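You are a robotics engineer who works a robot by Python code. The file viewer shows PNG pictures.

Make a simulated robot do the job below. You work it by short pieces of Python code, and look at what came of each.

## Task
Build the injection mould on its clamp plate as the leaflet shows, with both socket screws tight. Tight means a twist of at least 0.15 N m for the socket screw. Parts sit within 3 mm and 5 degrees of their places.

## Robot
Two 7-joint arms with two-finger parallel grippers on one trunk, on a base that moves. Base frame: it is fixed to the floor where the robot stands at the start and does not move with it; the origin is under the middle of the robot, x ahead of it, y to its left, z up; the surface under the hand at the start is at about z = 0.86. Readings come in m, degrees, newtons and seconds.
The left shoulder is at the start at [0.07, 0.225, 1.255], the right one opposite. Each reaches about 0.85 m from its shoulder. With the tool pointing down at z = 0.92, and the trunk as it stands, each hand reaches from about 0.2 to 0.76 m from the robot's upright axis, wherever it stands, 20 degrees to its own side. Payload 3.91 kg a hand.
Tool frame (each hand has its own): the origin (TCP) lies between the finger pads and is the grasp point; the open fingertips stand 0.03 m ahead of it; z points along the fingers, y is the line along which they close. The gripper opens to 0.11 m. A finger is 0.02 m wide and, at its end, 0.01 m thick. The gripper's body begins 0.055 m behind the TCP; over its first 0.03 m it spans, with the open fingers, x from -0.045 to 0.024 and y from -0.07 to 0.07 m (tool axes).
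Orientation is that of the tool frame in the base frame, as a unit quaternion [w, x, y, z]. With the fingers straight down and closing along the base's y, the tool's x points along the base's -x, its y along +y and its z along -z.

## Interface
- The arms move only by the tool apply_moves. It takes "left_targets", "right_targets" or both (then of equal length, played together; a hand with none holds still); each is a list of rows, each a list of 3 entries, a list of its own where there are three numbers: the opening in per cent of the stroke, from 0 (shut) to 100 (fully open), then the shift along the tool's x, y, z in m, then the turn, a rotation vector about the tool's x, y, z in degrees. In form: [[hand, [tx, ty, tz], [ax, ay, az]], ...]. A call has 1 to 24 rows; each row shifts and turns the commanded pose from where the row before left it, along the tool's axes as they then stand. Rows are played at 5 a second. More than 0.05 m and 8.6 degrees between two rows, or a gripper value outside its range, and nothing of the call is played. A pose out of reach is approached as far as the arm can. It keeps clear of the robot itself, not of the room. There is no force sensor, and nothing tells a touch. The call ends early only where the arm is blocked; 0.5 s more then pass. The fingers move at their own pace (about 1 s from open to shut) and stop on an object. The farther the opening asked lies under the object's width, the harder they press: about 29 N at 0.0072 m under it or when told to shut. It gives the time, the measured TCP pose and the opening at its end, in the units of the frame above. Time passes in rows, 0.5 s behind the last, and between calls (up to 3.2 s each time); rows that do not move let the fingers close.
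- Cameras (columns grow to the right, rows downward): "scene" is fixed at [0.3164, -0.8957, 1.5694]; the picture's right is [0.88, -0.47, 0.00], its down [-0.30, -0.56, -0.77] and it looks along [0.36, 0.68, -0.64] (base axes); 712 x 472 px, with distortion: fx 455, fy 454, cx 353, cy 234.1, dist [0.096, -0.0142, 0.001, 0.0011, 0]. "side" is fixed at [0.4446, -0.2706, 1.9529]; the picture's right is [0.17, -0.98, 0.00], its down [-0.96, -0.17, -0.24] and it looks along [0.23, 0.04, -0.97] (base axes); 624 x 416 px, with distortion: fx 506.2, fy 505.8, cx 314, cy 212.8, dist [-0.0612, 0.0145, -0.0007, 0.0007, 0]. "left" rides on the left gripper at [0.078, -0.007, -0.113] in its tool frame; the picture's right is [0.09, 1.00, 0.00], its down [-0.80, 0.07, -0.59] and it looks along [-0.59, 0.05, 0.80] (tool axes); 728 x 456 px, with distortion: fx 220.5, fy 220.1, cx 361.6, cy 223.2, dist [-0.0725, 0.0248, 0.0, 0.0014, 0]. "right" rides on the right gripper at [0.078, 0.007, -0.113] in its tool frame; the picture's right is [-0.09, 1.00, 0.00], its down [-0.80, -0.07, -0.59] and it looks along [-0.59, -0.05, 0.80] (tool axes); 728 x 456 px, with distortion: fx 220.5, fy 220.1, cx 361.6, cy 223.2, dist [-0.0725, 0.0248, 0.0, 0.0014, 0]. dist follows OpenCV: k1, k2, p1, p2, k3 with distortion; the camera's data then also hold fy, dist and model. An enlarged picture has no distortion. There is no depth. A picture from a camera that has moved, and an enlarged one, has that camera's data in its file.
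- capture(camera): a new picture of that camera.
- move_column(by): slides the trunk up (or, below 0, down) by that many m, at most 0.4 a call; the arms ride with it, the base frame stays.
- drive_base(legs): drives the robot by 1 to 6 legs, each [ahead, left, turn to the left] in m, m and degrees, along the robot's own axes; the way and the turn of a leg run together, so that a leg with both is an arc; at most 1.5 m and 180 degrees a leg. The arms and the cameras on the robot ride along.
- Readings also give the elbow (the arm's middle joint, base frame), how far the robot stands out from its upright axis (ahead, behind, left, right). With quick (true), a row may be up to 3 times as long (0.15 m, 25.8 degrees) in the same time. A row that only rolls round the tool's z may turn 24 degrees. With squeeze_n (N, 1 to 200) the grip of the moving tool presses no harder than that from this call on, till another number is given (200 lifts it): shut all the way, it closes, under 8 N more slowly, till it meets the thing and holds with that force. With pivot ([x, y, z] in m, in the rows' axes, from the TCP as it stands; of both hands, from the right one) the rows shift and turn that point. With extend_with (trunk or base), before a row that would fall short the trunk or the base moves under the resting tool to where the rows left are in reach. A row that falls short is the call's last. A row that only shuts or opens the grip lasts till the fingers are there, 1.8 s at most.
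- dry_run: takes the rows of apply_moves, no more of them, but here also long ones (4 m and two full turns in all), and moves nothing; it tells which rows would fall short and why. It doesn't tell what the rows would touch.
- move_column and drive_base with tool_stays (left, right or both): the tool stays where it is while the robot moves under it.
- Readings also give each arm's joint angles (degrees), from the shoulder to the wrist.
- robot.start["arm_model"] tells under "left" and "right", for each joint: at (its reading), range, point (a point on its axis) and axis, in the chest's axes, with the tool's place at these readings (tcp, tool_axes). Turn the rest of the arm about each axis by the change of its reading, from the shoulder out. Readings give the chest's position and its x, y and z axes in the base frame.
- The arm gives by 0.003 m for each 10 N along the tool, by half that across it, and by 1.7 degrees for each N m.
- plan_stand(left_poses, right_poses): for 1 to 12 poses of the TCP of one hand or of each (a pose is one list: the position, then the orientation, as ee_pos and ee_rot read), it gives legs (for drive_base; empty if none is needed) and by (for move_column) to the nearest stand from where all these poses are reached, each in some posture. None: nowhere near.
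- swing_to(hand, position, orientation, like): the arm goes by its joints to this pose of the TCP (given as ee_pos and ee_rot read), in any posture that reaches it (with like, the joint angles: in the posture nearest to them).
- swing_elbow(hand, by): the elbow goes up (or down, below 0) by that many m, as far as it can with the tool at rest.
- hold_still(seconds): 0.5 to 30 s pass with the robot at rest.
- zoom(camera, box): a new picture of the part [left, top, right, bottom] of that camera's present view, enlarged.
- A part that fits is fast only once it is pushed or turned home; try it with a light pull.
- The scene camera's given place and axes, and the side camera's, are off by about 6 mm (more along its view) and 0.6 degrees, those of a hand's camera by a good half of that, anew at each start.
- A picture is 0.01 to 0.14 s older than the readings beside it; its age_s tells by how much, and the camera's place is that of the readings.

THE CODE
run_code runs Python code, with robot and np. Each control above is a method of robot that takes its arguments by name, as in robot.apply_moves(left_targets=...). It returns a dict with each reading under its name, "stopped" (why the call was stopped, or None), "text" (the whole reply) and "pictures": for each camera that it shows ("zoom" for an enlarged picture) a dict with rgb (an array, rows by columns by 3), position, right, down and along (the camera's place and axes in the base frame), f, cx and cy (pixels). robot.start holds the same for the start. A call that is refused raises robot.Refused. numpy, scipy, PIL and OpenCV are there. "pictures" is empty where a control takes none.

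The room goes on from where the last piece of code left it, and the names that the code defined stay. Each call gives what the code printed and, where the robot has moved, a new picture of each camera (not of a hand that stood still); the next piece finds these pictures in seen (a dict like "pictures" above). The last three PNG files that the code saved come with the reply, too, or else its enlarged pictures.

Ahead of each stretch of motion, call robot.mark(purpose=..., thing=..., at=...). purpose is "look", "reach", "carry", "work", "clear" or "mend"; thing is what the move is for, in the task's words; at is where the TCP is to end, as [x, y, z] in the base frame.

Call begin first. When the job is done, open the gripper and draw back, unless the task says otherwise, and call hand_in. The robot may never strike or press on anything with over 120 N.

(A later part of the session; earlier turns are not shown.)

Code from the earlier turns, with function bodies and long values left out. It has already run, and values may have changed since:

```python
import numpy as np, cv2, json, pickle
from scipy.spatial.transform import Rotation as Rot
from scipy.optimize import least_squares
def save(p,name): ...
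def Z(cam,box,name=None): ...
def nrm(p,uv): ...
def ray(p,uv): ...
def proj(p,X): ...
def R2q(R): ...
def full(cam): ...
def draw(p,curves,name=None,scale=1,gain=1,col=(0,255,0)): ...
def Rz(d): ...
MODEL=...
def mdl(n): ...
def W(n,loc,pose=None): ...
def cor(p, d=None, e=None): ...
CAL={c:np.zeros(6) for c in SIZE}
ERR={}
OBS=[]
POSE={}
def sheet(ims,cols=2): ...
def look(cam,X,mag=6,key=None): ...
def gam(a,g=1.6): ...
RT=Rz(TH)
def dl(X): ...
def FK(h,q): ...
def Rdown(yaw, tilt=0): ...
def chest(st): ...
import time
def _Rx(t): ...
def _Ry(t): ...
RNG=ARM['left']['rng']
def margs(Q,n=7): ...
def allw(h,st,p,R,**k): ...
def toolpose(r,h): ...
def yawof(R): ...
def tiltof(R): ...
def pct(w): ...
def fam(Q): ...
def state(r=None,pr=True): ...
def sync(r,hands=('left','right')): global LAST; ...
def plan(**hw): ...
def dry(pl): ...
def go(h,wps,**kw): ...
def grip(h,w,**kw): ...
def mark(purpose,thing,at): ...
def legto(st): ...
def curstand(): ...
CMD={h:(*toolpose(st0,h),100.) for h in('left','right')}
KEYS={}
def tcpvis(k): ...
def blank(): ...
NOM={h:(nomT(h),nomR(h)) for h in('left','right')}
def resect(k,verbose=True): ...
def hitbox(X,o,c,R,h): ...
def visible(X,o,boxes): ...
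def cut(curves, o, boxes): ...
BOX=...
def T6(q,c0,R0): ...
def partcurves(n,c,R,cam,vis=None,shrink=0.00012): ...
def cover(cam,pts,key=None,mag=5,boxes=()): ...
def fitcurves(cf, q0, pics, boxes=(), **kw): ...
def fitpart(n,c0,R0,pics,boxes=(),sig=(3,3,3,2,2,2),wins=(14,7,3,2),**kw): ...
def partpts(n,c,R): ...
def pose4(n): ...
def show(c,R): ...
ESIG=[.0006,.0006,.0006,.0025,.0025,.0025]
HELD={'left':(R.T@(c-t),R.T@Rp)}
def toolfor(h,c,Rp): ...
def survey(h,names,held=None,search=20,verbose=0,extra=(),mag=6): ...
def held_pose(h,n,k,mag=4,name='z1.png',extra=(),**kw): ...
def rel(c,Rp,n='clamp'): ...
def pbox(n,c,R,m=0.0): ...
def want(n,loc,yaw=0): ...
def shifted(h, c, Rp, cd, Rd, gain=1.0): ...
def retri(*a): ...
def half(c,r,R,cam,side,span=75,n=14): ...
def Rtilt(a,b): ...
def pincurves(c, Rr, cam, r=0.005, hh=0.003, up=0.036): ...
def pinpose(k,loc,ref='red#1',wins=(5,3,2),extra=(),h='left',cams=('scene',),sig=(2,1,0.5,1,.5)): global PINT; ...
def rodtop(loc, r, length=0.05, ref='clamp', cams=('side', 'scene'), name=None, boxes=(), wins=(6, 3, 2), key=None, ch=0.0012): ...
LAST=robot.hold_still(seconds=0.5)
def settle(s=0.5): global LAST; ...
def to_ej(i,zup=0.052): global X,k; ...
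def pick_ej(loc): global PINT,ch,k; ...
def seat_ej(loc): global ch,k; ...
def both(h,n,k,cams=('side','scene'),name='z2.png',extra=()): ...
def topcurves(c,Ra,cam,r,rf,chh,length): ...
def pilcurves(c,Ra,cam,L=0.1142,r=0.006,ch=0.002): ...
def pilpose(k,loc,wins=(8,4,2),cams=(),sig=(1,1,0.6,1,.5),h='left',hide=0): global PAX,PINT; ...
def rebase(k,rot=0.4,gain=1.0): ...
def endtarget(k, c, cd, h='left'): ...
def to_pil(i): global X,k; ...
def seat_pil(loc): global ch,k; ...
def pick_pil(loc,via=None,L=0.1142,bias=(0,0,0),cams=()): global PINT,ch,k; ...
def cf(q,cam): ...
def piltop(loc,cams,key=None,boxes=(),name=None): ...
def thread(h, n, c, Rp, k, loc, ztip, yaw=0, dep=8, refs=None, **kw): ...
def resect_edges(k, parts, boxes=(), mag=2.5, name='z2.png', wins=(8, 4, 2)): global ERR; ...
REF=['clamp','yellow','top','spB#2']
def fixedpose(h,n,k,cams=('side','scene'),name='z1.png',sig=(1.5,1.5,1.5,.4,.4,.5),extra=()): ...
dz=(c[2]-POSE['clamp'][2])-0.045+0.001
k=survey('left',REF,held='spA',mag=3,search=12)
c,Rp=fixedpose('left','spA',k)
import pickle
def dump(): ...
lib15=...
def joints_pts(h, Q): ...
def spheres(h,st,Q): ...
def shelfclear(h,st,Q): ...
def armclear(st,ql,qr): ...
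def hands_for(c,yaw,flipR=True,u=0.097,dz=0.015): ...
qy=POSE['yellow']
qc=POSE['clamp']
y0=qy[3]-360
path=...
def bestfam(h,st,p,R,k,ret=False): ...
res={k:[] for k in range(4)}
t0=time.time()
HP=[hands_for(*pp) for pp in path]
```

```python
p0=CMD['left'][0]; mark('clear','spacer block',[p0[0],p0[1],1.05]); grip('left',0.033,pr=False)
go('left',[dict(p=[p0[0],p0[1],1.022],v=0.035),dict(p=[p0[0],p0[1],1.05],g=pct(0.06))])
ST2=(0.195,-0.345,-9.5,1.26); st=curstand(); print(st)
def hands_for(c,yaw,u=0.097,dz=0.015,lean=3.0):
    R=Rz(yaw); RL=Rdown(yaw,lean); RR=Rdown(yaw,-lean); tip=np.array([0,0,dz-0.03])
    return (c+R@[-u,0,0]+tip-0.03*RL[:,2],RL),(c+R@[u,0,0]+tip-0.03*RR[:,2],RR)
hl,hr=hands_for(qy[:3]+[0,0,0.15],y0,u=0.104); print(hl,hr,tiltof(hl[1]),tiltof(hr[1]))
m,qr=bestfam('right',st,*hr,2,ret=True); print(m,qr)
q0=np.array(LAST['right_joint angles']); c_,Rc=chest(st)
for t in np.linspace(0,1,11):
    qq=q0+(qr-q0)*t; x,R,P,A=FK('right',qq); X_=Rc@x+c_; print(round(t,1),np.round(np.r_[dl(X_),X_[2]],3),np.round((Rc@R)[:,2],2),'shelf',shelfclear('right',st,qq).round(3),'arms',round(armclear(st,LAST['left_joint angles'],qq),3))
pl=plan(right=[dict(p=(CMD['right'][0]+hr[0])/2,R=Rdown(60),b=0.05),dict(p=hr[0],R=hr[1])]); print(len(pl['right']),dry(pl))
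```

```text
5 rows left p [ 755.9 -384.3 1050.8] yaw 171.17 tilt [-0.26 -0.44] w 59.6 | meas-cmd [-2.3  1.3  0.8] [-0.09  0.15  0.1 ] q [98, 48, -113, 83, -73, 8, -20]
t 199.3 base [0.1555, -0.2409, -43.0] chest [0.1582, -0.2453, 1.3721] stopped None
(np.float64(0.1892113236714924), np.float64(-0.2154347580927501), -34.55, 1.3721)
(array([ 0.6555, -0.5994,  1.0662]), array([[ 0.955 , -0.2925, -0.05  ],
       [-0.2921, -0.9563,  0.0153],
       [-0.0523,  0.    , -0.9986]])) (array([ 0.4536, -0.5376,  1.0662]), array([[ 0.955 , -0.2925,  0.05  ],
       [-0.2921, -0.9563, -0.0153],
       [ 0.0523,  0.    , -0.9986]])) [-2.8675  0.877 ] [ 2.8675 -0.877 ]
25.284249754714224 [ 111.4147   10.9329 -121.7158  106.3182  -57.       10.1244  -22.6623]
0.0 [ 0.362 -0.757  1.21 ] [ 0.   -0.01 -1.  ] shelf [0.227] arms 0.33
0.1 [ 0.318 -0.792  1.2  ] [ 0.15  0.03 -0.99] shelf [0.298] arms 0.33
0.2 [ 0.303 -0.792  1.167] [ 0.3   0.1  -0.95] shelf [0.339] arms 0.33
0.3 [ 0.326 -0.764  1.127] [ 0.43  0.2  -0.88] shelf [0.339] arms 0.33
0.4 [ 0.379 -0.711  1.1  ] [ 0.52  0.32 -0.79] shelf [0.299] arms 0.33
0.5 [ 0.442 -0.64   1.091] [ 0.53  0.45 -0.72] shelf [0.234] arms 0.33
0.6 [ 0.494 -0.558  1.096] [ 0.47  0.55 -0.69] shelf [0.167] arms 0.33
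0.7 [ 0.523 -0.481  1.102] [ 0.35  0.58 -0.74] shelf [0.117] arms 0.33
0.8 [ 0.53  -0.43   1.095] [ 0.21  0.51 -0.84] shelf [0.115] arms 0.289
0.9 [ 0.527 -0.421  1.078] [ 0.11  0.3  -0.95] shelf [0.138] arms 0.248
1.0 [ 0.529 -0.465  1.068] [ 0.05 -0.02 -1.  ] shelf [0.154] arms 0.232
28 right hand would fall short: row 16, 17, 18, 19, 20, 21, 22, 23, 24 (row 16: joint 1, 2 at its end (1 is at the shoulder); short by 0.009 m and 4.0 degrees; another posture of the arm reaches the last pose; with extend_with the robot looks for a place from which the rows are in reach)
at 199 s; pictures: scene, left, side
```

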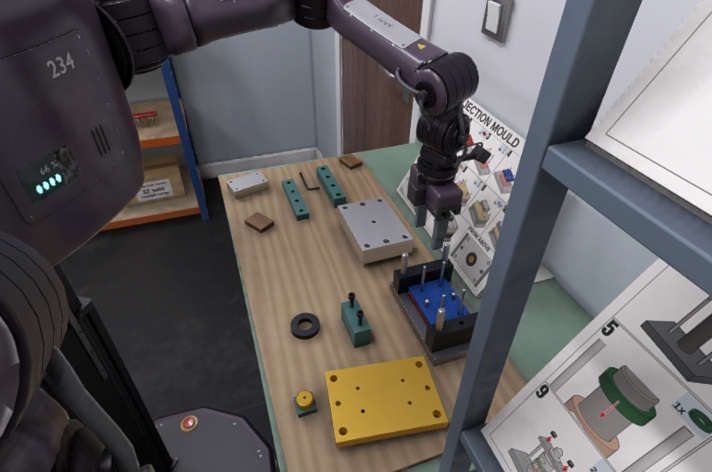

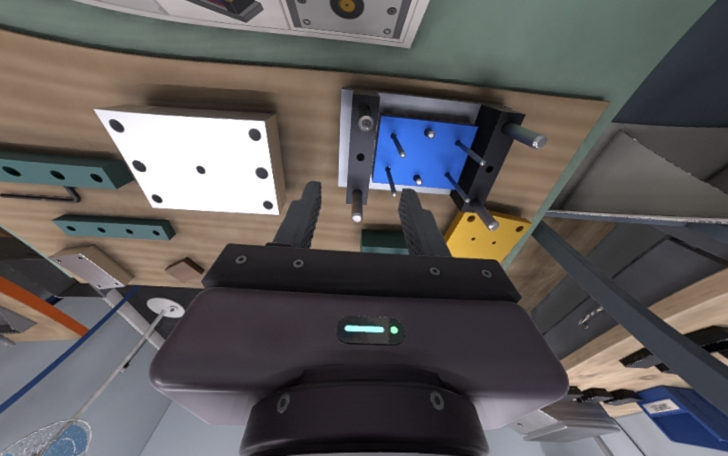

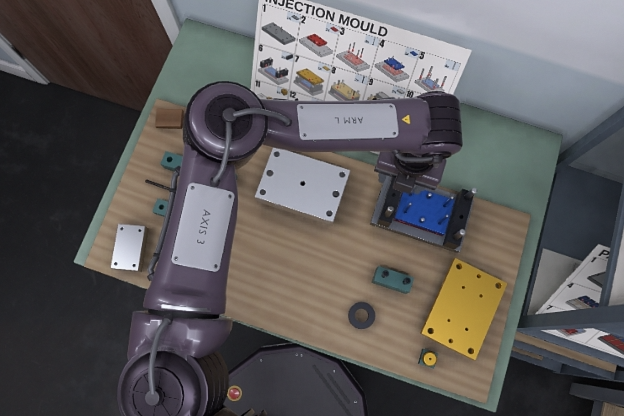

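```python
gl,gr=hands_for(qy[:3],y0)
mark('reach','yellow plate',gr[0])
r=robot.swing_to(hand='right',position=[float(v) for v in hr[0]],orientation=R2q(hr[1]),like=[float(v) for v in qr]); LAST=r
CMD['right']=(hr[0].copy(),hr[1].copy(),100.); state(); print(r['text'][:200])
k=survey('right',['yellow','srack','top','clamp'],mag=3,search=24,verbose=1); blank()
```

```text
left p [ 757.2 -382.2 1050.3] yaw 171.17 tilt [-0.26 -0.44] w 59.6 | meas-cmd [-1.   3.4  0.3] [-0.09  0.15  0.1 ] q [100, 48, -115, 84, -72, 8, -19]
right p [ 455.3 -538.6 1065.7] yaw 163.09 tilt [ 2.65 -0.86] w 109.9 | meas-cmd [ 1.7 -1.  -0.5] [0.02 0.22 0.09] q [110, 12, -120, 106, -59, 10, -23]
t 204.5 base [0.1555, -0.2409, -43.0] chest [0.1613, -0.2459, 1.3692] stopped None
time: 204.5
left_ee_pos: [0.7572, -0.3822, 1.0503]
left_ee_rot: [0.004, 0.997, -0.077, -0.002]
left_grip_width: 0.0596
left_joint angles: [99.9, 47.5, -115.3, 83.9, -72.3, 8.5, -19.4]
left_elbow: [0.6
right yellow 1 off [2.41 2.1 ] d 12.82 0.04 1.00 
right yellow 3 off [2.33 2.43] d 12.77 0.04 1.00 
right yellow 5 off [2.34 2.28] d 8.81 0.04 1.00 
right yellow 8 off [2.8  2.54] d 6.56 0.13 0.88 
right yellow 9 off [2.45 2.53] d 6.33 0.06 1.00 
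right srack 0 off [2.28 3.26] d 8.84 0.17 0.88 
right srack 1 off [2.39 3.13] d 8.84 0.19 0.94 
resect r75 7 [-1.08 -1.36 -0.52] [-0.2   0.29 -0.14] rms 0.23
at 204 s; pictures: scene, right, side, z1.png
```

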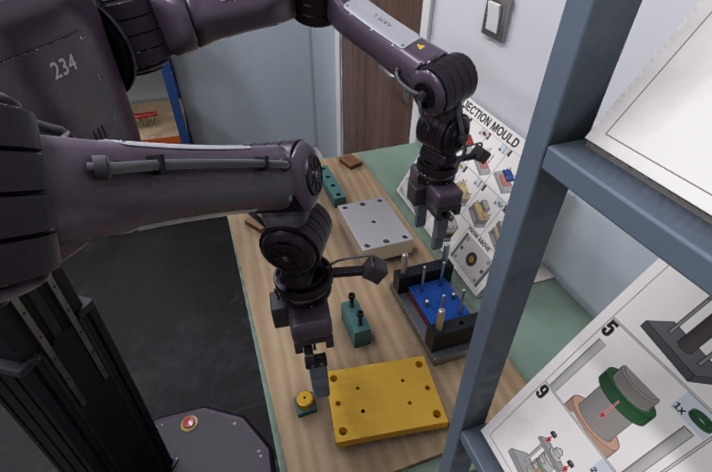

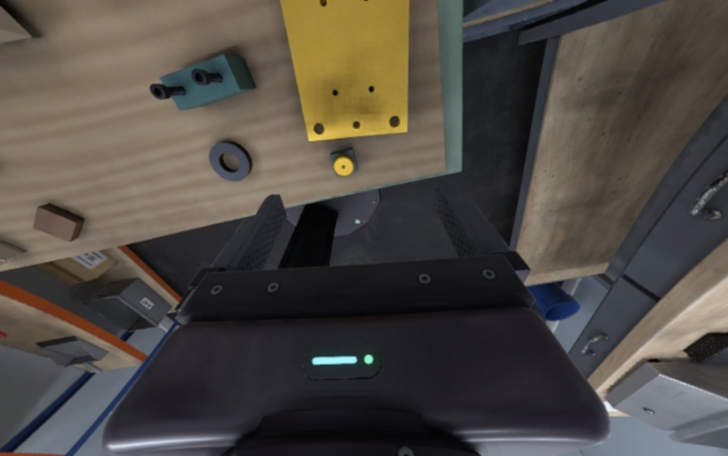

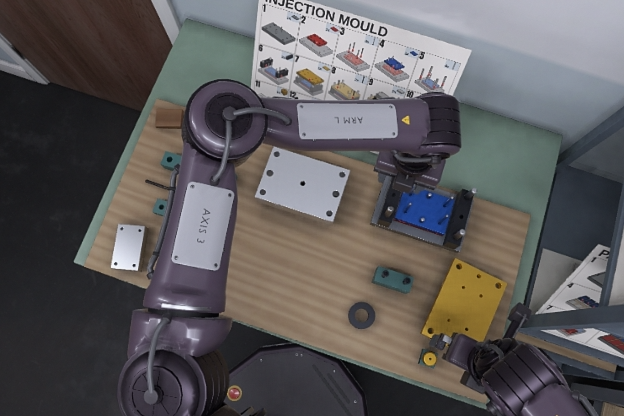

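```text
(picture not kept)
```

```python
import inspect
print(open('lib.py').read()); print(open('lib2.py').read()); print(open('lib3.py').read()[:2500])
state()
save(sheet([full('scene'),full('side'),full('left'),full('right')]),'z1.png')
```

```text
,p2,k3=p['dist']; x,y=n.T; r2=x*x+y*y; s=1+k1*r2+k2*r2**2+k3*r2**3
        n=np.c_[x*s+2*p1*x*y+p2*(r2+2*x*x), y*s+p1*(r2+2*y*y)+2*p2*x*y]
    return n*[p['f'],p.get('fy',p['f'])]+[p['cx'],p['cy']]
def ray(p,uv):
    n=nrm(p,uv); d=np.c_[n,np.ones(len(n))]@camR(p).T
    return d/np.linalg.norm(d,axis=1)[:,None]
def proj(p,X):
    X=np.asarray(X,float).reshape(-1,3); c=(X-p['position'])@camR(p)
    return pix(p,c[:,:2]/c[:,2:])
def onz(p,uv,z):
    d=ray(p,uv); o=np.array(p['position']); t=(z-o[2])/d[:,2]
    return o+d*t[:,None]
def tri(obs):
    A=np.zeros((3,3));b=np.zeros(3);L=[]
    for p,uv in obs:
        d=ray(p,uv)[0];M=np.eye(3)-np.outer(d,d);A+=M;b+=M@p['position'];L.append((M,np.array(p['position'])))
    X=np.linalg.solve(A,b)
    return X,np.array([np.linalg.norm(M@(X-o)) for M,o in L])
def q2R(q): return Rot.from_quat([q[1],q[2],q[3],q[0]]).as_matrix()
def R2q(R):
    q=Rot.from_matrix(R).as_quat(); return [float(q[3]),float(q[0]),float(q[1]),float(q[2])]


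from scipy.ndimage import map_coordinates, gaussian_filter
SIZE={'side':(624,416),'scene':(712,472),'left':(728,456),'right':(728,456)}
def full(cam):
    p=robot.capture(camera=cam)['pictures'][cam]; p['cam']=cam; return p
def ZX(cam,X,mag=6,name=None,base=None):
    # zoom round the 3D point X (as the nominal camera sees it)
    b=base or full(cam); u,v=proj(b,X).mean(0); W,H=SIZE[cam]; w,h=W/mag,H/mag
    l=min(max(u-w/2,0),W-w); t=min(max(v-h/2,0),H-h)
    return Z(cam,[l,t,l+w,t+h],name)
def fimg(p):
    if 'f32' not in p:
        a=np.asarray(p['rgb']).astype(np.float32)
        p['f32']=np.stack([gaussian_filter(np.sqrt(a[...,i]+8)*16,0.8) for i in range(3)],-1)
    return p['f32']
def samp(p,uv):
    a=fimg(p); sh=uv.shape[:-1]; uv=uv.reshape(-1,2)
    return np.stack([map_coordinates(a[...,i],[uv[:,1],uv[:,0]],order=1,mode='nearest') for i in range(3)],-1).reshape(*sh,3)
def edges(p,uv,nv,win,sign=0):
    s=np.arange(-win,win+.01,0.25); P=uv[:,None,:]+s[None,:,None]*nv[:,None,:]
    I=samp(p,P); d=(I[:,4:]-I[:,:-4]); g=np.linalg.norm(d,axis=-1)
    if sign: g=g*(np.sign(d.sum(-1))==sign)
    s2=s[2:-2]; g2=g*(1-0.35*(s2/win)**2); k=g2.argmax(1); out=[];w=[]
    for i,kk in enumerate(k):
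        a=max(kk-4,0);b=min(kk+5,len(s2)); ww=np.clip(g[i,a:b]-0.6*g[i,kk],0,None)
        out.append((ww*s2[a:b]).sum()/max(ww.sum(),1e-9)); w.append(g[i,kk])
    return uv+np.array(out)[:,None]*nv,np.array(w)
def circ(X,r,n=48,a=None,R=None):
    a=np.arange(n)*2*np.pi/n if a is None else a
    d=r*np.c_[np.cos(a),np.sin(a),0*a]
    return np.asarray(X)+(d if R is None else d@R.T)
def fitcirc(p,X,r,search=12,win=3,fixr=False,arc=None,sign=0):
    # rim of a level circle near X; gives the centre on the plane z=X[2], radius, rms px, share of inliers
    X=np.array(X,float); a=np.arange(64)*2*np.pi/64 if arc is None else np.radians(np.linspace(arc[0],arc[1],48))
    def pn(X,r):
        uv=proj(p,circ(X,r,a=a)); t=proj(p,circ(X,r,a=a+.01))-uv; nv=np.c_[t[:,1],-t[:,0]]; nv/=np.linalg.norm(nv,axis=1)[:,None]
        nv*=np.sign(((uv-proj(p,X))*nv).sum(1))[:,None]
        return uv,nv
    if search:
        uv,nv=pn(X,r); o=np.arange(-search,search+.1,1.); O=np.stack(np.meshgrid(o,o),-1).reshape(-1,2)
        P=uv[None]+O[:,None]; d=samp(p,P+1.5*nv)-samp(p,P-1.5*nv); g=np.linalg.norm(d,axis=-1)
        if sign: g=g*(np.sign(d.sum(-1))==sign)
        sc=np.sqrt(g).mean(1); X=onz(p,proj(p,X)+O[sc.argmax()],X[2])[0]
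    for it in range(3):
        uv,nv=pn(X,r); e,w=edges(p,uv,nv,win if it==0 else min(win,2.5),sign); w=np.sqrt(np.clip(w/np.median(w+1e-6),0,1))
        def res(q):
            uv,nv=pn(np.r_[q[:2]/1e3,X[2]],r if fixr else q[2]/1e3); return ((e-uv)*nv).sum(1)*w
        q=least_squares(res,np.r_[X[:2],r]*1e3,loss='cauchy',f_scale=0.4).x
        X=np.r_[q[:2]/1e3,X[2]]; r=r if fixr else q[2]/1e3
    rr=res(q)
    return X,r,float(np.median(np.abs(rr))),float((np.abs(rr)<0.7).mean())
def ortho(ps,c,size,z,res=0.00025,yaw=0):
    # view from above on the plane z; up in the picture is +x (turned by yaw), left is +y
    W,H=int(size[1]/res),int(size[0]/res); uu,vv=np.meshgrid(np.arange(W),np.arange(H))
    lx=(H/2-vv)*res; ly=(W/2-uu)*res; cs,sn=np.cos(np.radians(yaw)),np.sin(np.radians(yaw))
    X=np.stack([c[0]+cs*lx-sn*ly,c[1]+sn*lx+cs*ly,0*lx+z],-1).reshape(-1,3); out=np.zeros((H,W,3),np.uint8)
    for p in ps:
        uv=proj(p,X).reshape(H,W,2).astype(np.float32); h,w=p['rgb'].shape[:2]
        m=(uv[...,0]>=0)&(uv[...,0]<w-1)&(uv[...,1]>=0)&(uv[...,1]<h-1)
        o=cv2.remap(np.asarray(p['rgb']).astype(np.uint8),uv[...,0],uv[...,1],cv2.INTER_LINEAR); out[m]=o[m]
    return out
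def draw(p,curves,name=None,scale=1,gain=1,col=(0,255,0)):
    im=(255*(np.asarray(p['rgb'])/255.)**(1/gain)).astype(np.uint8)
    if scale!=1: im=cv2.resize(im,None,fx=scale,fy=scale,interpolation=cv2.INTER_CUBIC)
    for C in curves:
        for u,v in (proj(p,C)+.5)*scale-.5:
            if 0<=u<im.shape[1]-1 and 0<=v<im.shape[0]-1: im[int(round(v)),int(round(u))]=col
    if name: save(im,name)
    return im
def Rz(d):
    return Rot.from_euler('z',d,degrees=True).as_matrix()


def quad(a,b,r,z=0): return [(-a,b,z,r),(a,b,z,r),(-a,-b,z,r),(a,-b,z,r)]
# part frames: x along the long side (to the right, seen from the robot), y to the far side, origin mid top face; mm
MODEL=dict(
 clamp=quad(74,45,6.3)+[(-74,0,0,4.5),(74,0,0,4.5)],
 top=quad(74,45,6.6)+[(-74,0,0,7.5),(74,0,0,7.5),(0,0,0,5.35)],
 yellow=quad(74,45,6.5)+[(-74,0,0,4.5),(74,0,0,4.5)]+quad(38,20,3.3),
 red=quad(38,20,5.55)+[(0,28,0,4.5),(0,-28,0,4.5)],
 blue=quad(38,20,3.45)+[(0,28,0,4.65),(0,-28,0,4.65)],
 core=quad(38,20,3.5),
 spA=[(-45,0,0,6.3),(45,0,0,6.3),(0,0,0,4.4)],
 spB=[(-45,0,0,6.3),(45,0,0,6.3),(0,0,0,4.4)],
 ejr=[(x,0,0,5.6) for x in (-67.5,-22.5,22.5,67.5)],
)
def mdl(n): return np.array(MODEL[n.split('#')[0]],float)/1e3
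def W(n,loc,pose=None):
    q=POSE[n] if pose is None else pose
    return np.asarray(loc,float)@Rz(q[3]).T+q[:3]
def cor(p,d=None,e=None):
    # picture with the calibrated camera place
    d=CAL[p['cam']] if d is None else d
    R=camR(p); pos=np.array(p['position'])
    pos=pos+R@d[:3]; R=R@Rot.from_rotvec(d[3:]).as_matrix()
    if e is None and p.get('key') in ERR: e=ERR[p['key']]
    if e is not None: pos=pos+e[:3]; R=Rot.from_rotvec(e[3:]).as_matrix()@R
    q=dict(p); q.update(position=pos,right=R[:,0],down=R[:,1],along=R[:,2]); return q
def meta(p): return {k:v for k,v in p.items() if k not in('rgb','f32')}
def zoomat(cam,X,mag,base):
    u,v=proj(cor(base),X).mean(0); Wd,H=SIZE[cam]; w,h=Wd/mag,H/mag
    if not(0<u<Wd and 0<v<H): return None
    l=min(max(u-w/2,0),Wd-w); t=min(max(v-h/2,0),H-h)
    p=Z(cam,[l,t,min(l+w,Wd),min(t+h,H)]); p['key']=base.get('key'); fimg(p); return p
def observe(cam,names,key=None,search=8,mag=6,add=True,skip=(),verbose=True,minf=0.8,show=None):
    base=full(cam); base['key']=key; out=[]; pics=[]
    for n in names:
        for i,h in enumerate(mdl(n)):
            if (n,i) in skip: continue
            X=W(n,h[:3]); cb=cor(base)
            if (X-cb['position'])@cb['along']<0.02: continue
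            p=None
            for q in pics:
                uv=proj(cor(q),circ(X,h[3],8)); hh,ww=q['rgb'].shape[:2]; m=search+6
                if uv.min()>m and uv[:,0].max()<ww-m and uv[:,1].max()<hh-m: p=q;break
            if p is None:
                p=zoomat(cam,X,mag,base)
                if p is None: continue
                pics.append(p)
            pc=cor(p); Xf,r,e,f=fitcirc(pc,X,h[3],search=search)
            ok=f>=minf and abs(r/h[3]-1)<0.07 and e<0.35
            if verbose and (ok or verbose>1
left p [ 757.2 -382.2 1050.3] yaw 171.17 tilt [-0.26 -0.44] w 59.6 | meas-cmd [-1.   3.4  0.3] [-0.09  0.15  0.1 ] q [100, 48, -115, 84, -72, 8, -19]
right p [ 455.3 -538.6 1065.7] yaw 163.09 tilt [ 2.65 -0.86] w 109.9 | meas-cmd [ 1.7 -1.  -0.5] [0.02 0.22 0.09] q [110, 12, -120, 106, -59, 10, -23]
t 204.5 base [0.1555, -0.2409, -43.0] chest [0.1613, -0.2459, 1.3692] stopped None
at 204 s; pictures: z1.png
```

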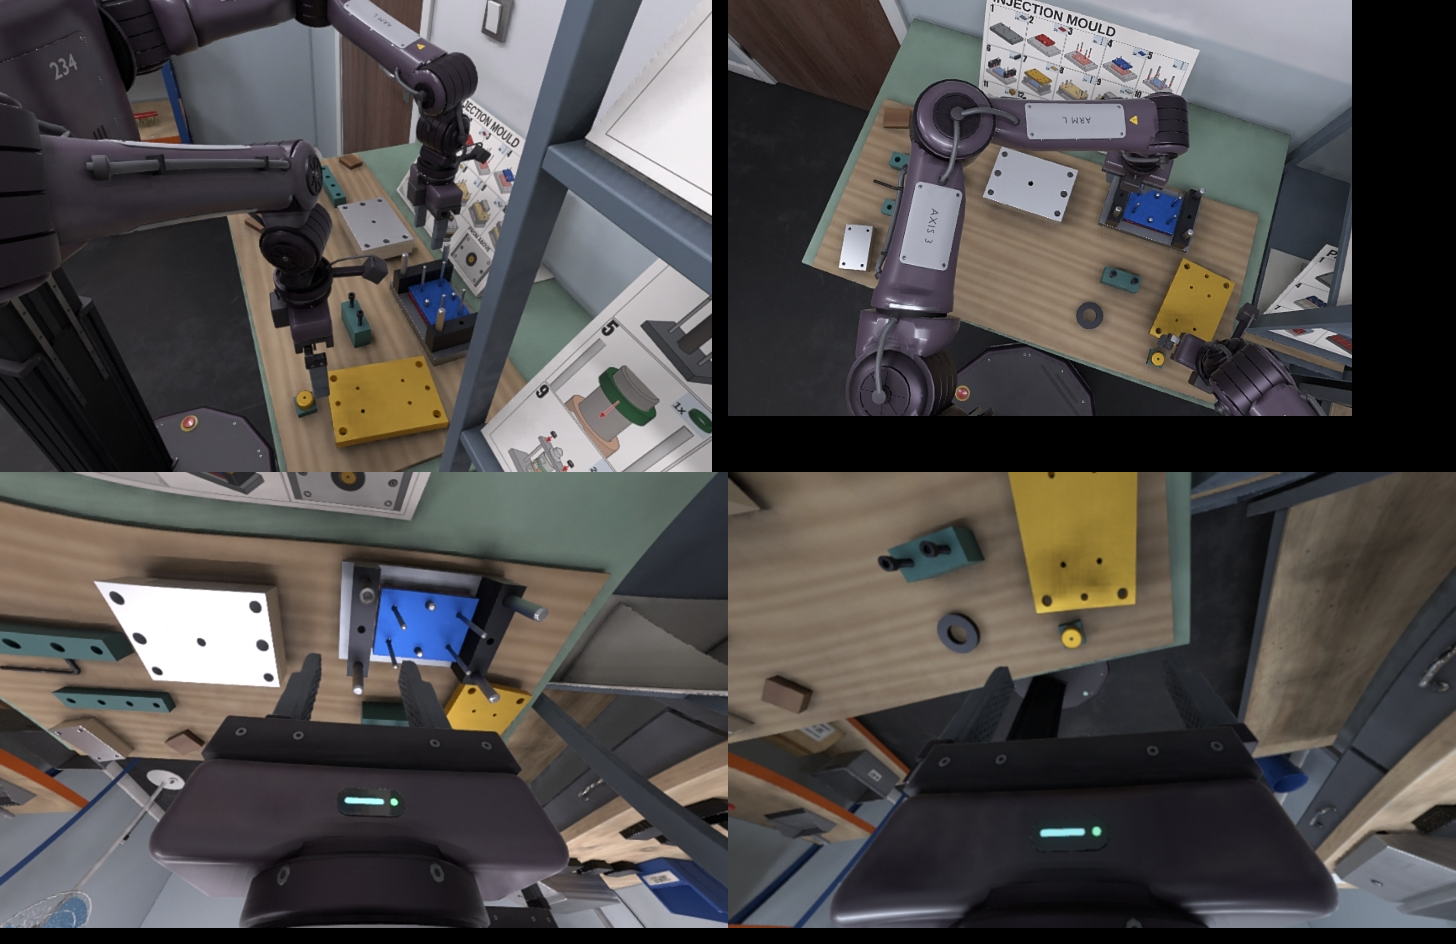

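```python
print(curstand(), ST2 if 'ST2' in globals() else None)
print(RNG)
s0=np.array(curstand()); ST2=(0.195,-0.345,-9.5,1.26); s1=np.array(ST2)
def bestq(h,st,p,R,f=2):
    Q=allw(h,st,p,R)
    if not len(Q): return None,-1
    F=fam(Q); Q=Q[F==f]
    if not len(Q): return None,-1
    m=margs(Q,6); i=m.argmax(); return Q[i],m[i]
for name,path in (('col first',[s0,np.r_[s0[:3],1.26],np.r_[s0[:2],-9.5,1.26],s1]),('turn first',[s0,np.r_[s0[:2],-9.5,s0[3]],np.r_[s1[:3],s0[3]],s1]),('arc',[s0,np.r_[s1[:3],s0[3]],s1]),('shift first',[s0,np.r_[s1[:2],s0[2:]],np.r_[s1[:3],s0[3]],s1])):
    print(name)
    for a,b in zip(path[:-1],path[1:]):
        for t in (0.5,1):
            st=a+(b-a)*t; ql,ml=bestq('left',st,*CMD['left'][:2]); qr,mr=bestq('right',st,*CMD['right'][:2])
            print('  ',np.round(st,3),None if ql is None else np.round(ql).astype(int),round(ml,1),None if qr is None else np.round(qr).astype(int),round(mr,1), None if qr is None else np.round(shelfclear('right',st,qr[None]),3))
for nm,(l,r_) in dict(hover=(hl,hr),grasp=(gl,gr)).items():
    ql,ml=bestq('left',s1,*l[:2]); qr,mr=bestq('right',s1,*r_[:2]); print(nm,np.round(l[0],4),np.round(r_[0],4),np.round(ql),ml,np.round(qr),mr,shelfclear('left',s1,ql[None]),shelfclear('right',s1,qr[None]),armclear(s1,ql,qr))
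```

```text
(np.float64(0.1892113236714924), np.float64(-0.2154347580927501), -34.55, 1.3692) (0.195, -0.345, -9.5, 1.26)
[[ -66.  170.]
 [ -23.  147.]
 [-147.  147.]
 [   2.  144.]
 [ -84.   84.]
 [-115.  115.]
 [-172.  172.]]
col first
   [  0.189  -0.215 -34.55    1.315] [ 116   43 -131   87  -68   20  -15] 16.0 [ 120   12 -120  109  -58   18  -21] 26.0 [0.154]
   [  0.189  -0.215 -34.55    1.26 ] [ 124   42 -133   87  -72   25  -16] 12.0 [ 130   12 -120  110  -56   27  -19] 26.7 [0.154]
   [  0.189  -0.215 -22.025   1.26 ] [ 117   20 -130   73  -68   33  -18] 16.0 [ 134   28 -124  122  -60   23  -15] 22.3 [0.154]
   [ 0.189 -0.215 -9.5    1.26 ] [ 112   -3 -131   52  -68   43  -25] 15.8 [ 134   49 -124  132  -72   18  -13] 12.0 [0.154]
   [ 0.192 -0.28  -9.5    1.26 ] [ 116    9 -131   66  -66   38  -25] 16.2 [ 129   38 -115  132  -70   19    0] 12.2 [0.152]
   [ 0.195 -0.345 -9.5    1.26 ] [ 117   20 -130   74  -68   33  -30] 16.0 [ 126   26 -110  129  -68   20   11] 15.3 [0.13]
turn first
   [  0.189  -0.215 -22.025   1.369] [ 102   21 -126   69  -64   21  -19] 20.0 [ 113   28 -124  118  -60    5  -18] 22.9 [0.154]
   [ 0.189 -0.215 -9.5    1.369] [  98   -3 -129   47  -64   32  -26] 18.1 [ 113   48 -126  128  -66   -1  -16] 16.1 [0.142]
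   [ 0.192 -0.28  -9.5    1.369] [ 100   10 -126   61  -64   25  -27] 20.0 [ 110   36 -120  128  -66   -1   -3] 16.4 [0.118]
   [ 0.195 -0.345 -9.5    1.369] [ 102   21 -125   69  -64   21  -31] 20.0 [ 110   22 -118  125  -64    1    8] 19.3 [0.096]
   [ 0.195 -0.345 -9.5    1.315] [ 110   21 -127   73  -66   27  -30] 18.0 [ 118   24 -114  128  -66   10   10] 16.3 [0.112]
   [ 0.195 -0.345 -9.5    1.26 ] [ 117   20 -130   74  -68   33  -30] 16.0 [ 126   26 -110  129  -68   20   11] 15.3 [0.13]
arc
   [  0.192  -0.28  -22.025   1.369] [ 104   32 -126   78  -64   18  -22] 20.0 [ 113   17 -122  118  -58    6   -6] 25.2 [0.144]
   [ 0.195 -0.345 -9.5    1.369] [ 102   21 -125   69  -64   21  -31] 20.0 [ 110   22 -118  125  -64    1    8] 19.3 [0.096]
   [ 0.195 -0.345 -9.5    1.315] [ 110   21 -127   73  -66   27  -30] 18.0 [ 118   24 -114  128  -66   10   10] 16.3 [0.112]
   [ 0.195 -0.345 -9.5    1.26 ] [ 117   20 -130   74  -68   33  -30] 16.0 [ 126   26 -110  129  -68   20   11] 15.3 [0.13]
shift first
   [  0.192  -0.28  -34.55    1.369] [ 110   55 -130   91  -66   11  -21] 16.7 [ 111    2 -118  107  -58   10  -13] 25.4 [0.154]
   [  0.195  -0.345 -34.55    1.369] [ 112   67 -129   95  -70    7  -29] 14.0 [ 105   -5 -110  103  -66    7   -8] 18.0 [0.146]
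   [  0.195  -0.345 -22.025   1.369] [ 107   43 -129   85  -64   15  -27] 18.2 [ 114    5 -119  115  -56    8    4] 27.6 [0.129]
   [ 0.195 -0.345 -9.5    1.369] [ 102   21 -125   69  -64   21  -31] 20.0 [ 110   22 -118  125  -64    1    8] 19.3 [0.096]
   [ 0.195 -0.345 -9.5    1.315] [ 110   21 -127   73  -66   27  -30] 18.0 [ 118   24 -114  128  -66   10   10] 16.3 [0.112]
   [ 0.195 -0.345 -9.5    1.26 ] [ 117   20 -130   74  -68   33  -30] 16.0 [ 126   26 -110  129  -68   20   11] 15.3 [0.13]
hover [ 0.6555 -0.5994  1.0662] [ 0.4536 -0.5376  1.0662] [ 112.  -15. -124.   48.  -76.   44.  -27.] 7.728069955013609 [ 126.   26. -110.  129.  -68.   20.   11.] 15.274316844762552 [0.0568] [0.13] 0.04347812685081063
grasp [ 0.6488 -0.5973  0.9162] [ 0.4603 -0.5397  0.9162] [  90.  -15. -116.   41.  -74.   22.  -31.] 8.427072062935594 [ 105.   20. -122.  120.  -60.   -4.    6.] 23.691434056297282 [0.0638] [0.0838] 0.03544760614672219
at 204 s; pictures: none, as the robot has not moved
```

```python
mark('reach','yellow plate',gr[0])
lg=legto(ST2); print(lg)
r=robot.drive_base(legs=[[lg[0],lg[1],0],[0,0,lg[2]]],tool_stays='both'); print(r['text'][:600]); 
old={h:CMD[h] for h in CMD}
sync(r); state(); print(curstand())
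if not r['stopped']:
    r=robot.move_column(by=float(1.26-r['chest position'][2]),tool_stays='both'); print(r['text'][:400]); sync(r); state(); print(curstand())
```

```text
[0.07824745132927573, -0.10343112222437228, 25.05]
time: 211.3
left_ee_pos: [0.7581, -0.38, 1.0516]
left_ee_rot: [0.003, 0.997, -0.074, -0.003]
left_grip_width: 0.0596
left_joint angles: [97.0, 24.2, -113.9, 68.2, -72.4, 13.9, -35.7]
left_elbow: [0.5742, -0.1608, 1.3954]
right_ee_pos: [0.4567, -0.5358, 1.0651]
right_ee_rot: [0.004, 0.989, -0.146, 0.025]
right_grip_width: 0.1099
right_joint angles: [109.2, 22.1, -116.8, 124.7, -64.8, 0.9, 8.2]
right_elbow: [0.3693, -0.7819, 1.4515]
trunk travel left (down, up): [-0.863, 0.077]
robot x, y, heading: [0.1428, -0.3673, -17.8]
stands out: [0.691, 0.265, 0.411, 0.392]
chest position: [0.1473, -0.3711
left p [ 758.1 -380.  1051.6] yaw 171.51 tilt [-0.37 -0.32] w 59.6 | meas-cmd [0. 0. 0.] [0. 0. 0.] q [97, 24, -114, 68, -72, 14, -36]
right p [ 456.7 -535.8 1065.1] yaw 163.21 tilt [ 2.77 -0.87] w 109.9 | meas-cmd [0. 0. 0.] [0. 0. 0.] q [109, 22, -117, 125, -65, 1, 8]
t 211.3 base [0.1428, -0.3673, -17.8] chest [0.1473, -0.3711, 1.3685] stopped None
(np.float64(0.19522319810251704), np.float64(-0.3423288374102092), -9.350000000000001, 1.3685)
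time: 213.5
left_ee_pos: [0.7567, -0.3815, 1.0516]
left_ee_rot: [0.003, 0.997, -0.074, -0.002]
left_grip_width: 0.0596
left_joint angles: [107.7, 24.6, -110.7, 69.5, -83.0, 19.8, -37.3]
left_elbow: [0.5692, -0.1556, 1.337]
right_ee_pos: [0.4567, -0.5377, 1.0652]
right_ee_rot: [0.004, 0.989, -0.146, 0.025]
right_grip_width: 0.1099
right_joint angles: [121.7, 26.9, -105.6, 128.1, -72.5, 18.4, 9.5]
r
left p [ 756.7 -381.5 1051.6] yaw 171.51 tilt [-0.25 -0.33] w 59.6 | meas-cmd [0. 0. 0.] [0. 0. 0.] q [108, 25, -111, 70, -83, 20, -37]
right p [ 456.7 -537.7 1065.2] yaw 163.21 tilt [ 2.77 -0.87] w 109.9 | meas-cmd [0. 0. 0.] [0. 0. 0.] q [122, 27, -106, 128, -72, 18, 10]
t 213.5 base [0.1428, -0.3673, -17.8] chest [0.148, -0.3716, 1.2611] stopped None
(np.float64(0.19522319810251704), np.float64(-0.3423288374102092), -9.350000000000001, 1.2611)
at 214 s; pictures: scene, side
```

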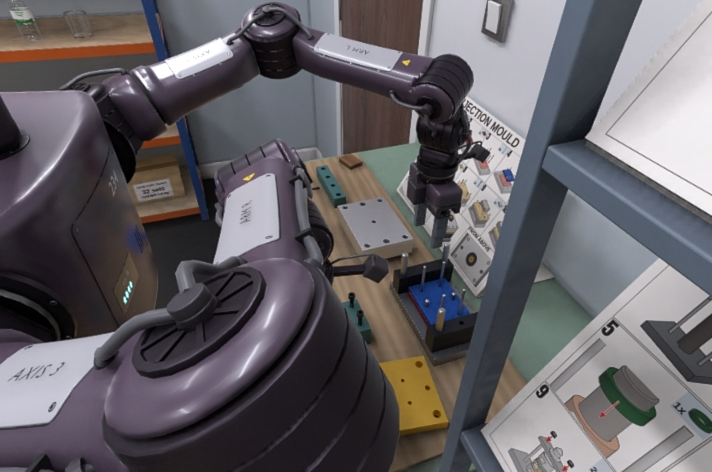

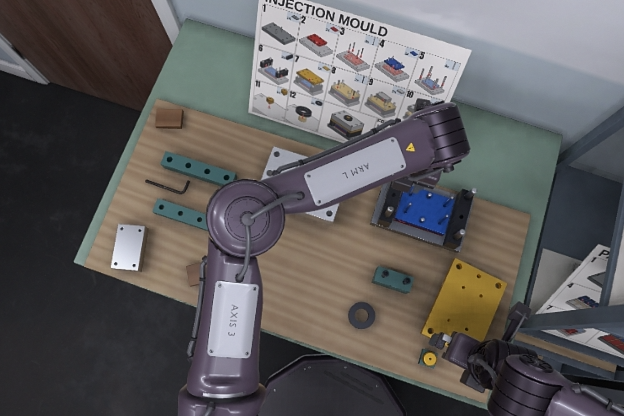

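```python
print(ESIG, {k:np.round(np.r_[v[:3]*1e3,np.degrees(v[3:])],2) for k,v in CAL.items()})
from collections import Counter
print(Counter((o['p'].get('key'),o['part']) for o in OBS if o['p']['cam']=='right'))
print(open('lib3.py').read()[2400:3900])
k=survey('right',['yellow'],search=20,verbose=1)
for kk in [x for x in KEYS if x[0]=='r']:
    print(kk,np.round(toolpose(KEYS[kk]['r'],'right')[0]*1e3), round(yawof(toolpose(KEYS[kk]['r'],'right')[1])), np.round(np.r_[ERR[kk][:3]*1e3,np.degrees(ERR[kk][3:])],2) if kk in ERR else None)
save(sheet([full('left'),full('right')]),'z1.png')
```

```text
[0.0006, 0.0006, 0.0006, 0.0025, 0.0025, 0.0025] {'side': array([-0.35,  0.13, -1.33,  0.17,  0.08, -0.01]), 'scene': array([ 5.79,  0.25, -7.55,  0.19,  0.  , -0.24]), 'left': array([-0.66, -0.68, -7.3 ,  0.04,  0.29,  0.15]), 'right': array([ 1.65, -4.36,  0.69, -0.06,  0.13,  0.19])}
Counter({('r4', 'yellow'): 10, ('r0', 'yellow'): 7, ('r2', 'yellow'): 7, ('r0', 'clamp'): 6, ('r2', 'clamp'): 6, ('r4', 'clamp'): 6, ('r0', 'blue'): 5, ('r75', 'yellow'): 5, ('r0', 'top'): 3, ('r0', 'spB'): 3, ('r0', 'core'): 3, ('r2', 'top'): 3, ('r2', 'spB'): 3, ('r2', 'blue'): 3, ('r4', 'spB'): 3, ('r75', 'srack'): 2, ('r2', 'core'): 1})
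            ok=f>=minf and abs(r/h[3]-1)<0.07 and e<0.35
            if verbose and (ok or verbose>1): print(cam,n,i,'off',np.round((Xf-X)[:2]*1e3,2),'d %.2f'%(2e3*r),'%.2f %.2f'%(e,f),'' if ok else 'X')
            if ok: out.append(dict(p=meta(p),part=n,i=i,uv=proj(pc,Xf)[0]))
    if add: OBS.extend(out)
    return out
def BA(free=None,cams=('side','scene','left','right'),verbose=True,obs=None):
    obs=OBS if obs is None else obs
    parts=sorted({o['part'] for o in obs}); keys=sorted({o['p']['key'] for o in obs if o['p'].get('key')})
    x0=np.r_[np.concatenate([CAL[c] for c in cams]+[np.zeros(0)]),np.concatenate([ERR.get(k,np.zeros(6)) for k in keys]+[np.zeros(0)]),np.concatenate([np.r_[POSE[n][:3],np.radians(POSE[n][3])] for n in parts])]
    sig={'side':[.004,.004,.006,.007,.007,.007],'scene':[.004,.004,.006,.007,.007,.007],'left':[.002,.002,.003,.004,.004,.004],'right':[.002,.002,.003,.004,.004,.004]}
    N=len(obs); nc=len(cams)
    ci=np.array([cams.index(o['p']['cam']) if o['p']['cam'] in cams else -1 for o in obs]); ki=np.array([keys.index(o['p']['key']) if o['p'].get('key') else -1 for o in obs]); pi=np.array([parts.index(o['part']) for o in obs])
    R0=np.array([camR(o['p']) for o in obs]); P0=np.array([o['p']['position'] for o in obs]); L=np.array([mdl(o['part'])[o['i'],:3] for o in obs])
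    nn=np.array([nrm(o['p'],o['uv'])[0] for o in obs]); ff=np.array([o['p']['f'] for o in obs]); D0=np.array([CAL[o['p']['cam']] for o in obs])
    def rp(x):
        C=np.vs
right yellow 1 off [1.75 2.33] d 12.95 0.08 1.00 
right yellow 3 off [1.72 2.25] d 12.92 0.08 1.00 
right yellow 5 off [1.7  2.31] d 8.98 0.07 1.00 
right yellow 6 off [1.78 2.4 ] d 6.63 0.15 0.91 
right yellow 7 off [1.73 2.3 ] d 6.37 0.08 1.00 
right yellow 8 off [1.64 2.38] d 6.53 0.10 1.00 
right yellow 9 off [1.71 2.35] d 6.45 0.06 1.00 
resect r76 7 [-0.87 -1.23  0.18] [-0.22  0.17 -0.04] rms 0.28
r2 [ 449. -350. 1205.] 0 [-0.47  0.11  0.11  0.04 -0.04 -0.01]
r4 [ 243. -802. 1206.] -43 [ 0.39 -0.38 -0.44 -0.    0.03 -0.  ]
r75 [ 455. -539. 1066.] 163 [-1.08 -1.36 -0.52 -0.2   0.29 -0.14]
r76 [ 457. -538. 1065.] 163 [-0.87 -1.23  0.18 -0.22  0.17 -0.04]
at 214 s; pictures: z1.png
```

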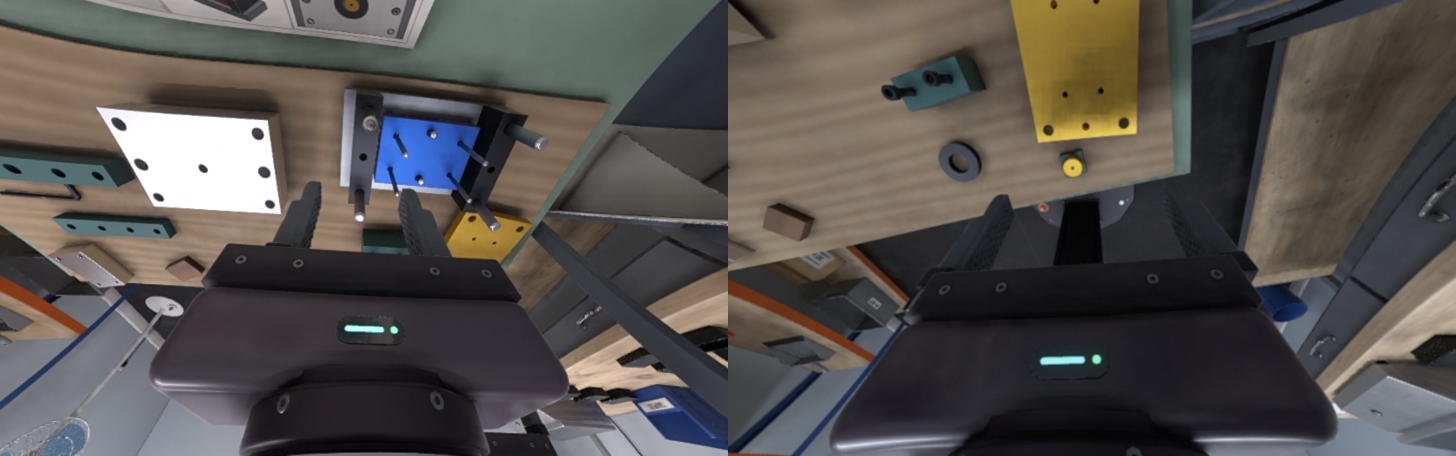

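```python
FE={'left':[(240,260),(298,263),(434,272),(486,273),(283,403),(437,401),(391,330)],'right':[(217,290),(273,287),(425,279),(489,274),None,None,(368,359)]}
ims=[];FP={}
for h in FE:
    for i,uv in enumerate(FE[h]):
        if uv is None: continue
        u,v=uv; w,hh=728/6,456/6; l=min(max(u-w/2,0),728-w); t=min(max(v-hh/2,0),456-hh)
        p=Z(h,[l,t,l+w,t+hh]); b=full(h); X=b['position']+0.05*ray(b,np.array([uv],float))[0]; c=proj(p,X)[0]; FP[h,i]=(p,c)
        im=np.asarray(p['rgb']); x,y=int(c[0]),int(c[1]); cr=im[max(y-70,0):y+70,max(x-70,0):x+70]; ims.append(cv2.resize(cr,None,fx=2,fy=2))
save(sheet(ims,cols=6),'z1.png'); print(p['rgb'].shape,p['f'],p['cx'],p['cy'])
```

```text
(453, 728, 3) 1216.7 328.6 -548.3
at 214 s; pictures: z1.png
```

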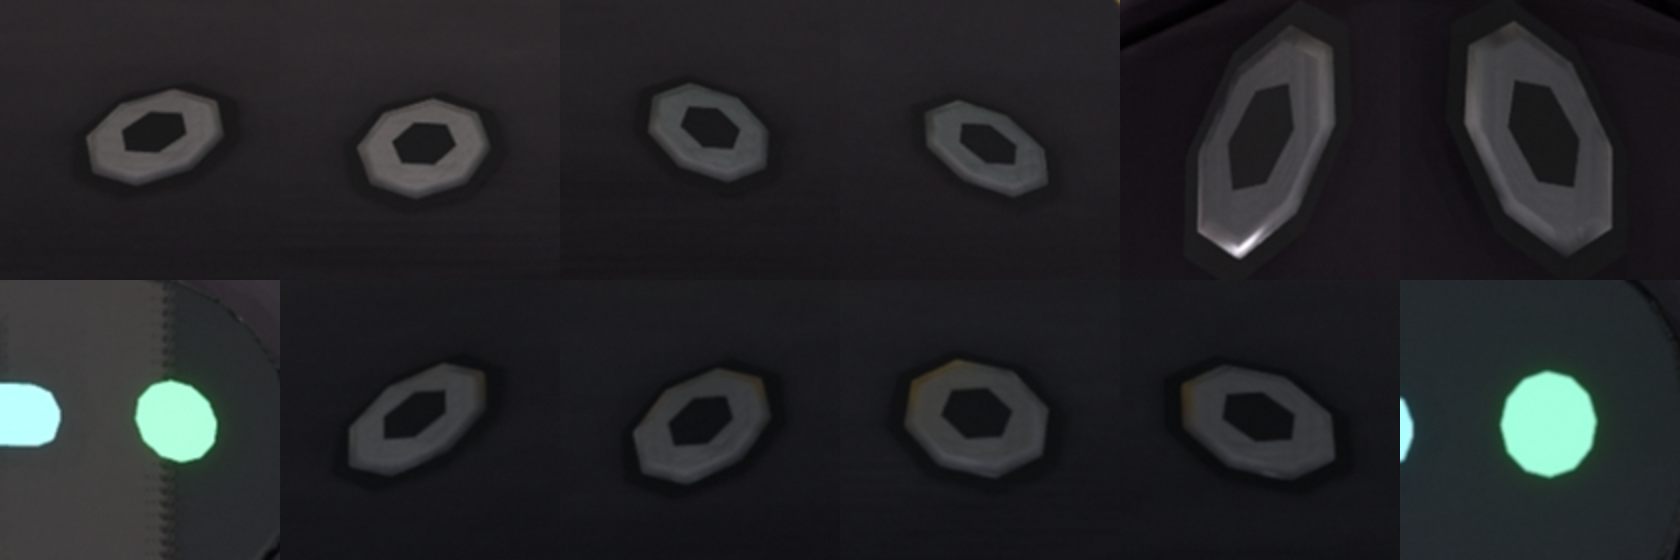

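```python
from scipy import ndimage as ndi
NR={}
for (h,i),(p,c) in FP.items():
    g=np.asarray(p['rgb']).astype(float).mean(2); x,y=int(c[0]),int(c[1]); r0=max(y-70,0); c0=max(x-70,0); sub=ndi.gaussian_filter(g[r0:y+70,c0:x+70],0.7)
    if i==6: m=sub>150; 
    else:
        th=(np.percentile(sub,97)+np.median(sub))/2*0.9; b=sub>th; m=ndi.binary_fill_holes(b)&~b
    lab,n=ndi.label(m); cs=ndi.center_of_mass(m,lab,range(1,n+1)); sz=ndi.sum(m,lab,range(1,n+1)); j=np.argmin([np.hypot(a-(y-r0),b_-(x-c0))+(1e3 if s<100 else 0) for (a,b_),s in zip(cs,sz)])
    uv=np.array([cs[j][1]+c0,cs[j][0]+r0]); NR[h,i]=nrm(p,uv[None])[0]; print(h,i,np.round(uv-c,1),sz[j])
def camtool(h,d): return NOM[h][0]+NOM[h][1]@d[:3],NOM[h][1]@Rot.from_rotvec(d[3:]).as_matrix()
print(NOM)
ob=[o for o in OBS if o['p']['cam']=='right']; keys=sorted({o['p']['key'] for o in ob}); XO=np.array([W(o['part'],mdl(o['part'])[o['i'],:3]) for o in ob])
def feats(f): return {0:[f[0],-f[1],f[2]],3:[f[0],f[1],f[2]],1:[f[0],-f[3],f[2]],2:[f[0],f[3],f[2]],6:[f[4],f[5],f[6]]}
CL0=CAL['left'].copy()
def res(x,pr=False):
    dR=x[:6]*1e-3; dL=CL0+x[6:12]*1e-3; F=feats(x[12:19]*1e-3); E=x[19:].reshape(-1,6)*1e-3; r=[]
    for (h,i),n in NR.items():
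        if i not in F: continue
        o,R=camtool(h,dR if h=='right' else dL); Y=(np.array(F[i])-o)@R; r+=list((Y[:2]/Y[2]-n)*1217/0.5)
    if pr: print('feat px',np.round(np.array(r)*0.5,1))
    r2=np.concatenate([proj(cor(o['p'],d=dR,e=E[keys.index(o['p']['key'])]),X)[0]-o['uv'] for o,X in zip(ob,XO)])/0.4
    r2=np.sign(r2)*np.sqrt(4*np.log1p(r2*r2/4))
    return np.r_[r,r2,(E/np.array(ESIG)).ravel(),x[6:9]/0.25,x[9:12]/1.0,x[:3]/5,x[3:6]/7,(x[12]-20)/3]
x0=np.r_[CAL['right']*1e3,np.zeros(6),20,45,-60,24,25,8,-90,np.zeros(6*len(keys))]
s=least_squares(res,x0); x=s.x; sd=np.sqrt(np.diag(np.linalg.pinv(s.jac.T@s.jac))); res(x,True)
print('right',np.round(x[:3],2),np.round(np.degrees(x[3:6]*1e-3),2),'sd',np.round(sd[:6],2)); print('dleft',np.round(x[6:12],2),'feat',np.round(x[12:19],2))
for k,e in zip(keys,x[19:].reshape(-1,6)): print(k,np.round(e[:3],2),np.round(np.degrees(e[3:]*1e-3),2))
```

```text
left 0 [ 5.8 -4.8] 491.0
left 1 [1.5 0.6] 500.0
left 2 [ 4.5 -7.2] 445.0
left 3 [3.  0.8] 409.0
left 4 [-0.3 -2.1] 1195.0
left 5 [ 1.3 -3.8] 1300.0
left 6 [16.7 -0.3] 1220.0
right 0 [-3.7 -3.4] 518.0
right 1 [-0.6 -0.6] 585.0
right 2 [-2.6 -4.2] 668.0
right 3 [-1.6 -2.9] 667.0
right 6 [3.7 0.9] 1855.0
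{'left': (array([ 0.0782, -0.0069, -0.113 ]), array([[ 0.0886, -0.8014, -0.5916],
       [ 0.9961,  0.0714,  0.0524],
       [ 0.0002, -0.5939,  0.8045]])), 'right': (array([ 0.0782,  0.0069, -0.113 ]), array([[-0.0887, -0.8002, -0.5931],
       [ 0.9961, -0.0711, -0.0531],
       [ 0.0003, -0.5955,  0.8034]]))}
feat px [-0.   0.1  0.  -0.2 -0.   0.1  0.1  0.1 -0.  -0.1  0.1 -0.  -0.   0.3 -0.  -0.3 -0.1 -0.1  0.   0.1]
right [ 2.61 -4.36  1.07] [-0.1   0.17  0.19] sd [0.2  0.22 0.21 1.2  0.86 0.43]
dleft [ 0.08  0.08 -0.1  -0.26  0.43  0.57] feat [ 23.58  45.41 -64.26  24.91  24.79   6.44 -88.02]
r0 [-0.5  -0.89  0.54] [ 0.01  0.04 -0.03]
r2 [-0.81 -0.74  0.41] [ 0.01  0.   -0.03]
r4 [-0.3  -0.96 -0.38] [ 0.03  0.08 -0.02]
r75 [-0.73 -0.91 -0.36] [-0.11  0.2  -0.16]
r76 [-0.53 -0.85  0.46] [-0.13  0.08 -0.06]
at 214 s; pictures: none, as the robot has not moved
```

```python
CAL['right']=x[:6]*1e-3
for k in keys: resect(k)
qy=POSE['yellow']; y0=qy[3]-360; cy0=qy[:3].copy(); Ry0=Rz(y0)
def hands2(c,Rp,u=0.097,dz=0.018,lean=3.0,vl=0.0,vr=0.0):
    RL=Rp@Rdown(0,lean); RR=Rp@Rdown(0,-lean)
    return (c+Rp@[-u,vl,dz-0.03]-0.03*RL[:,2],RL),(c+Rp@[u,vr,dz-0.03]-0.03*RR[:,2],RR)
for nm,X in (('clamp corner',W('clamp',[0.1,-0.06,0])),('pillar',W('clamp',[0.074,-0.045,0.096])),('bush',np.array([0.441,-0.510,0.897]))): print(nm,np.round(Ry0.T@(X-cy0)*1e3,1))
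a,b=hands2(cy0+[0,0,0.024],Ry0,u=0.102,vl=0.005)
pl=plan(left=[dict(p=np.r_[a[0][:2],1.058],R=a[1],g=pct(0.064),b=0.03),dict(p=a[0],v=0.03)],right=[dict(p=np.r_[b[0][:2],1.04],R=b[1],g=pct(0.076),b=0.01),dict(p=b[0],v=0.03)])
print(len(pl['left']),dry(pl))
t,R=toolpose(LAST,'left'); p1=look('scene',t+R@[0,0,0.01],6); p2=look('left',t+R@[0,0.03,0.02],6)
save(sheet([gam(p1['rgb'],1.6) if 0 else draw(p1,[],gain=1.6),draw(p2,[],gain=1.6)]),'z1.png')
```

```text
resect r0 27 [-0.5  -0.89  0.54] [ 0.01  0.04 -0.03] rms 0.15
resect r2 23 [-0.81 -0.74  0.41] [ 0.01  0.   -0.03] rms 0.11
resect r4 19 [-0.3  -0.96 -0.38] [ 0.03  0.08 -0.02] rms 0.12
resect r75 7 [-0.73 -0.91 -0.36] [-0.11  0.2  -0.16] rms 0.17
resect r76 7 [-0.53 -0.85  0.46] [-0.13  0.08 -0.06] rms 0.25
clamp corner [-106.6  -54.1   -8.2]
pillar [-117.6  -82.    87.8]
bush [125.7 -22.7  -4.2]
11 every row is in reach
at 214 s; pictures: scene, side, z1.png
```

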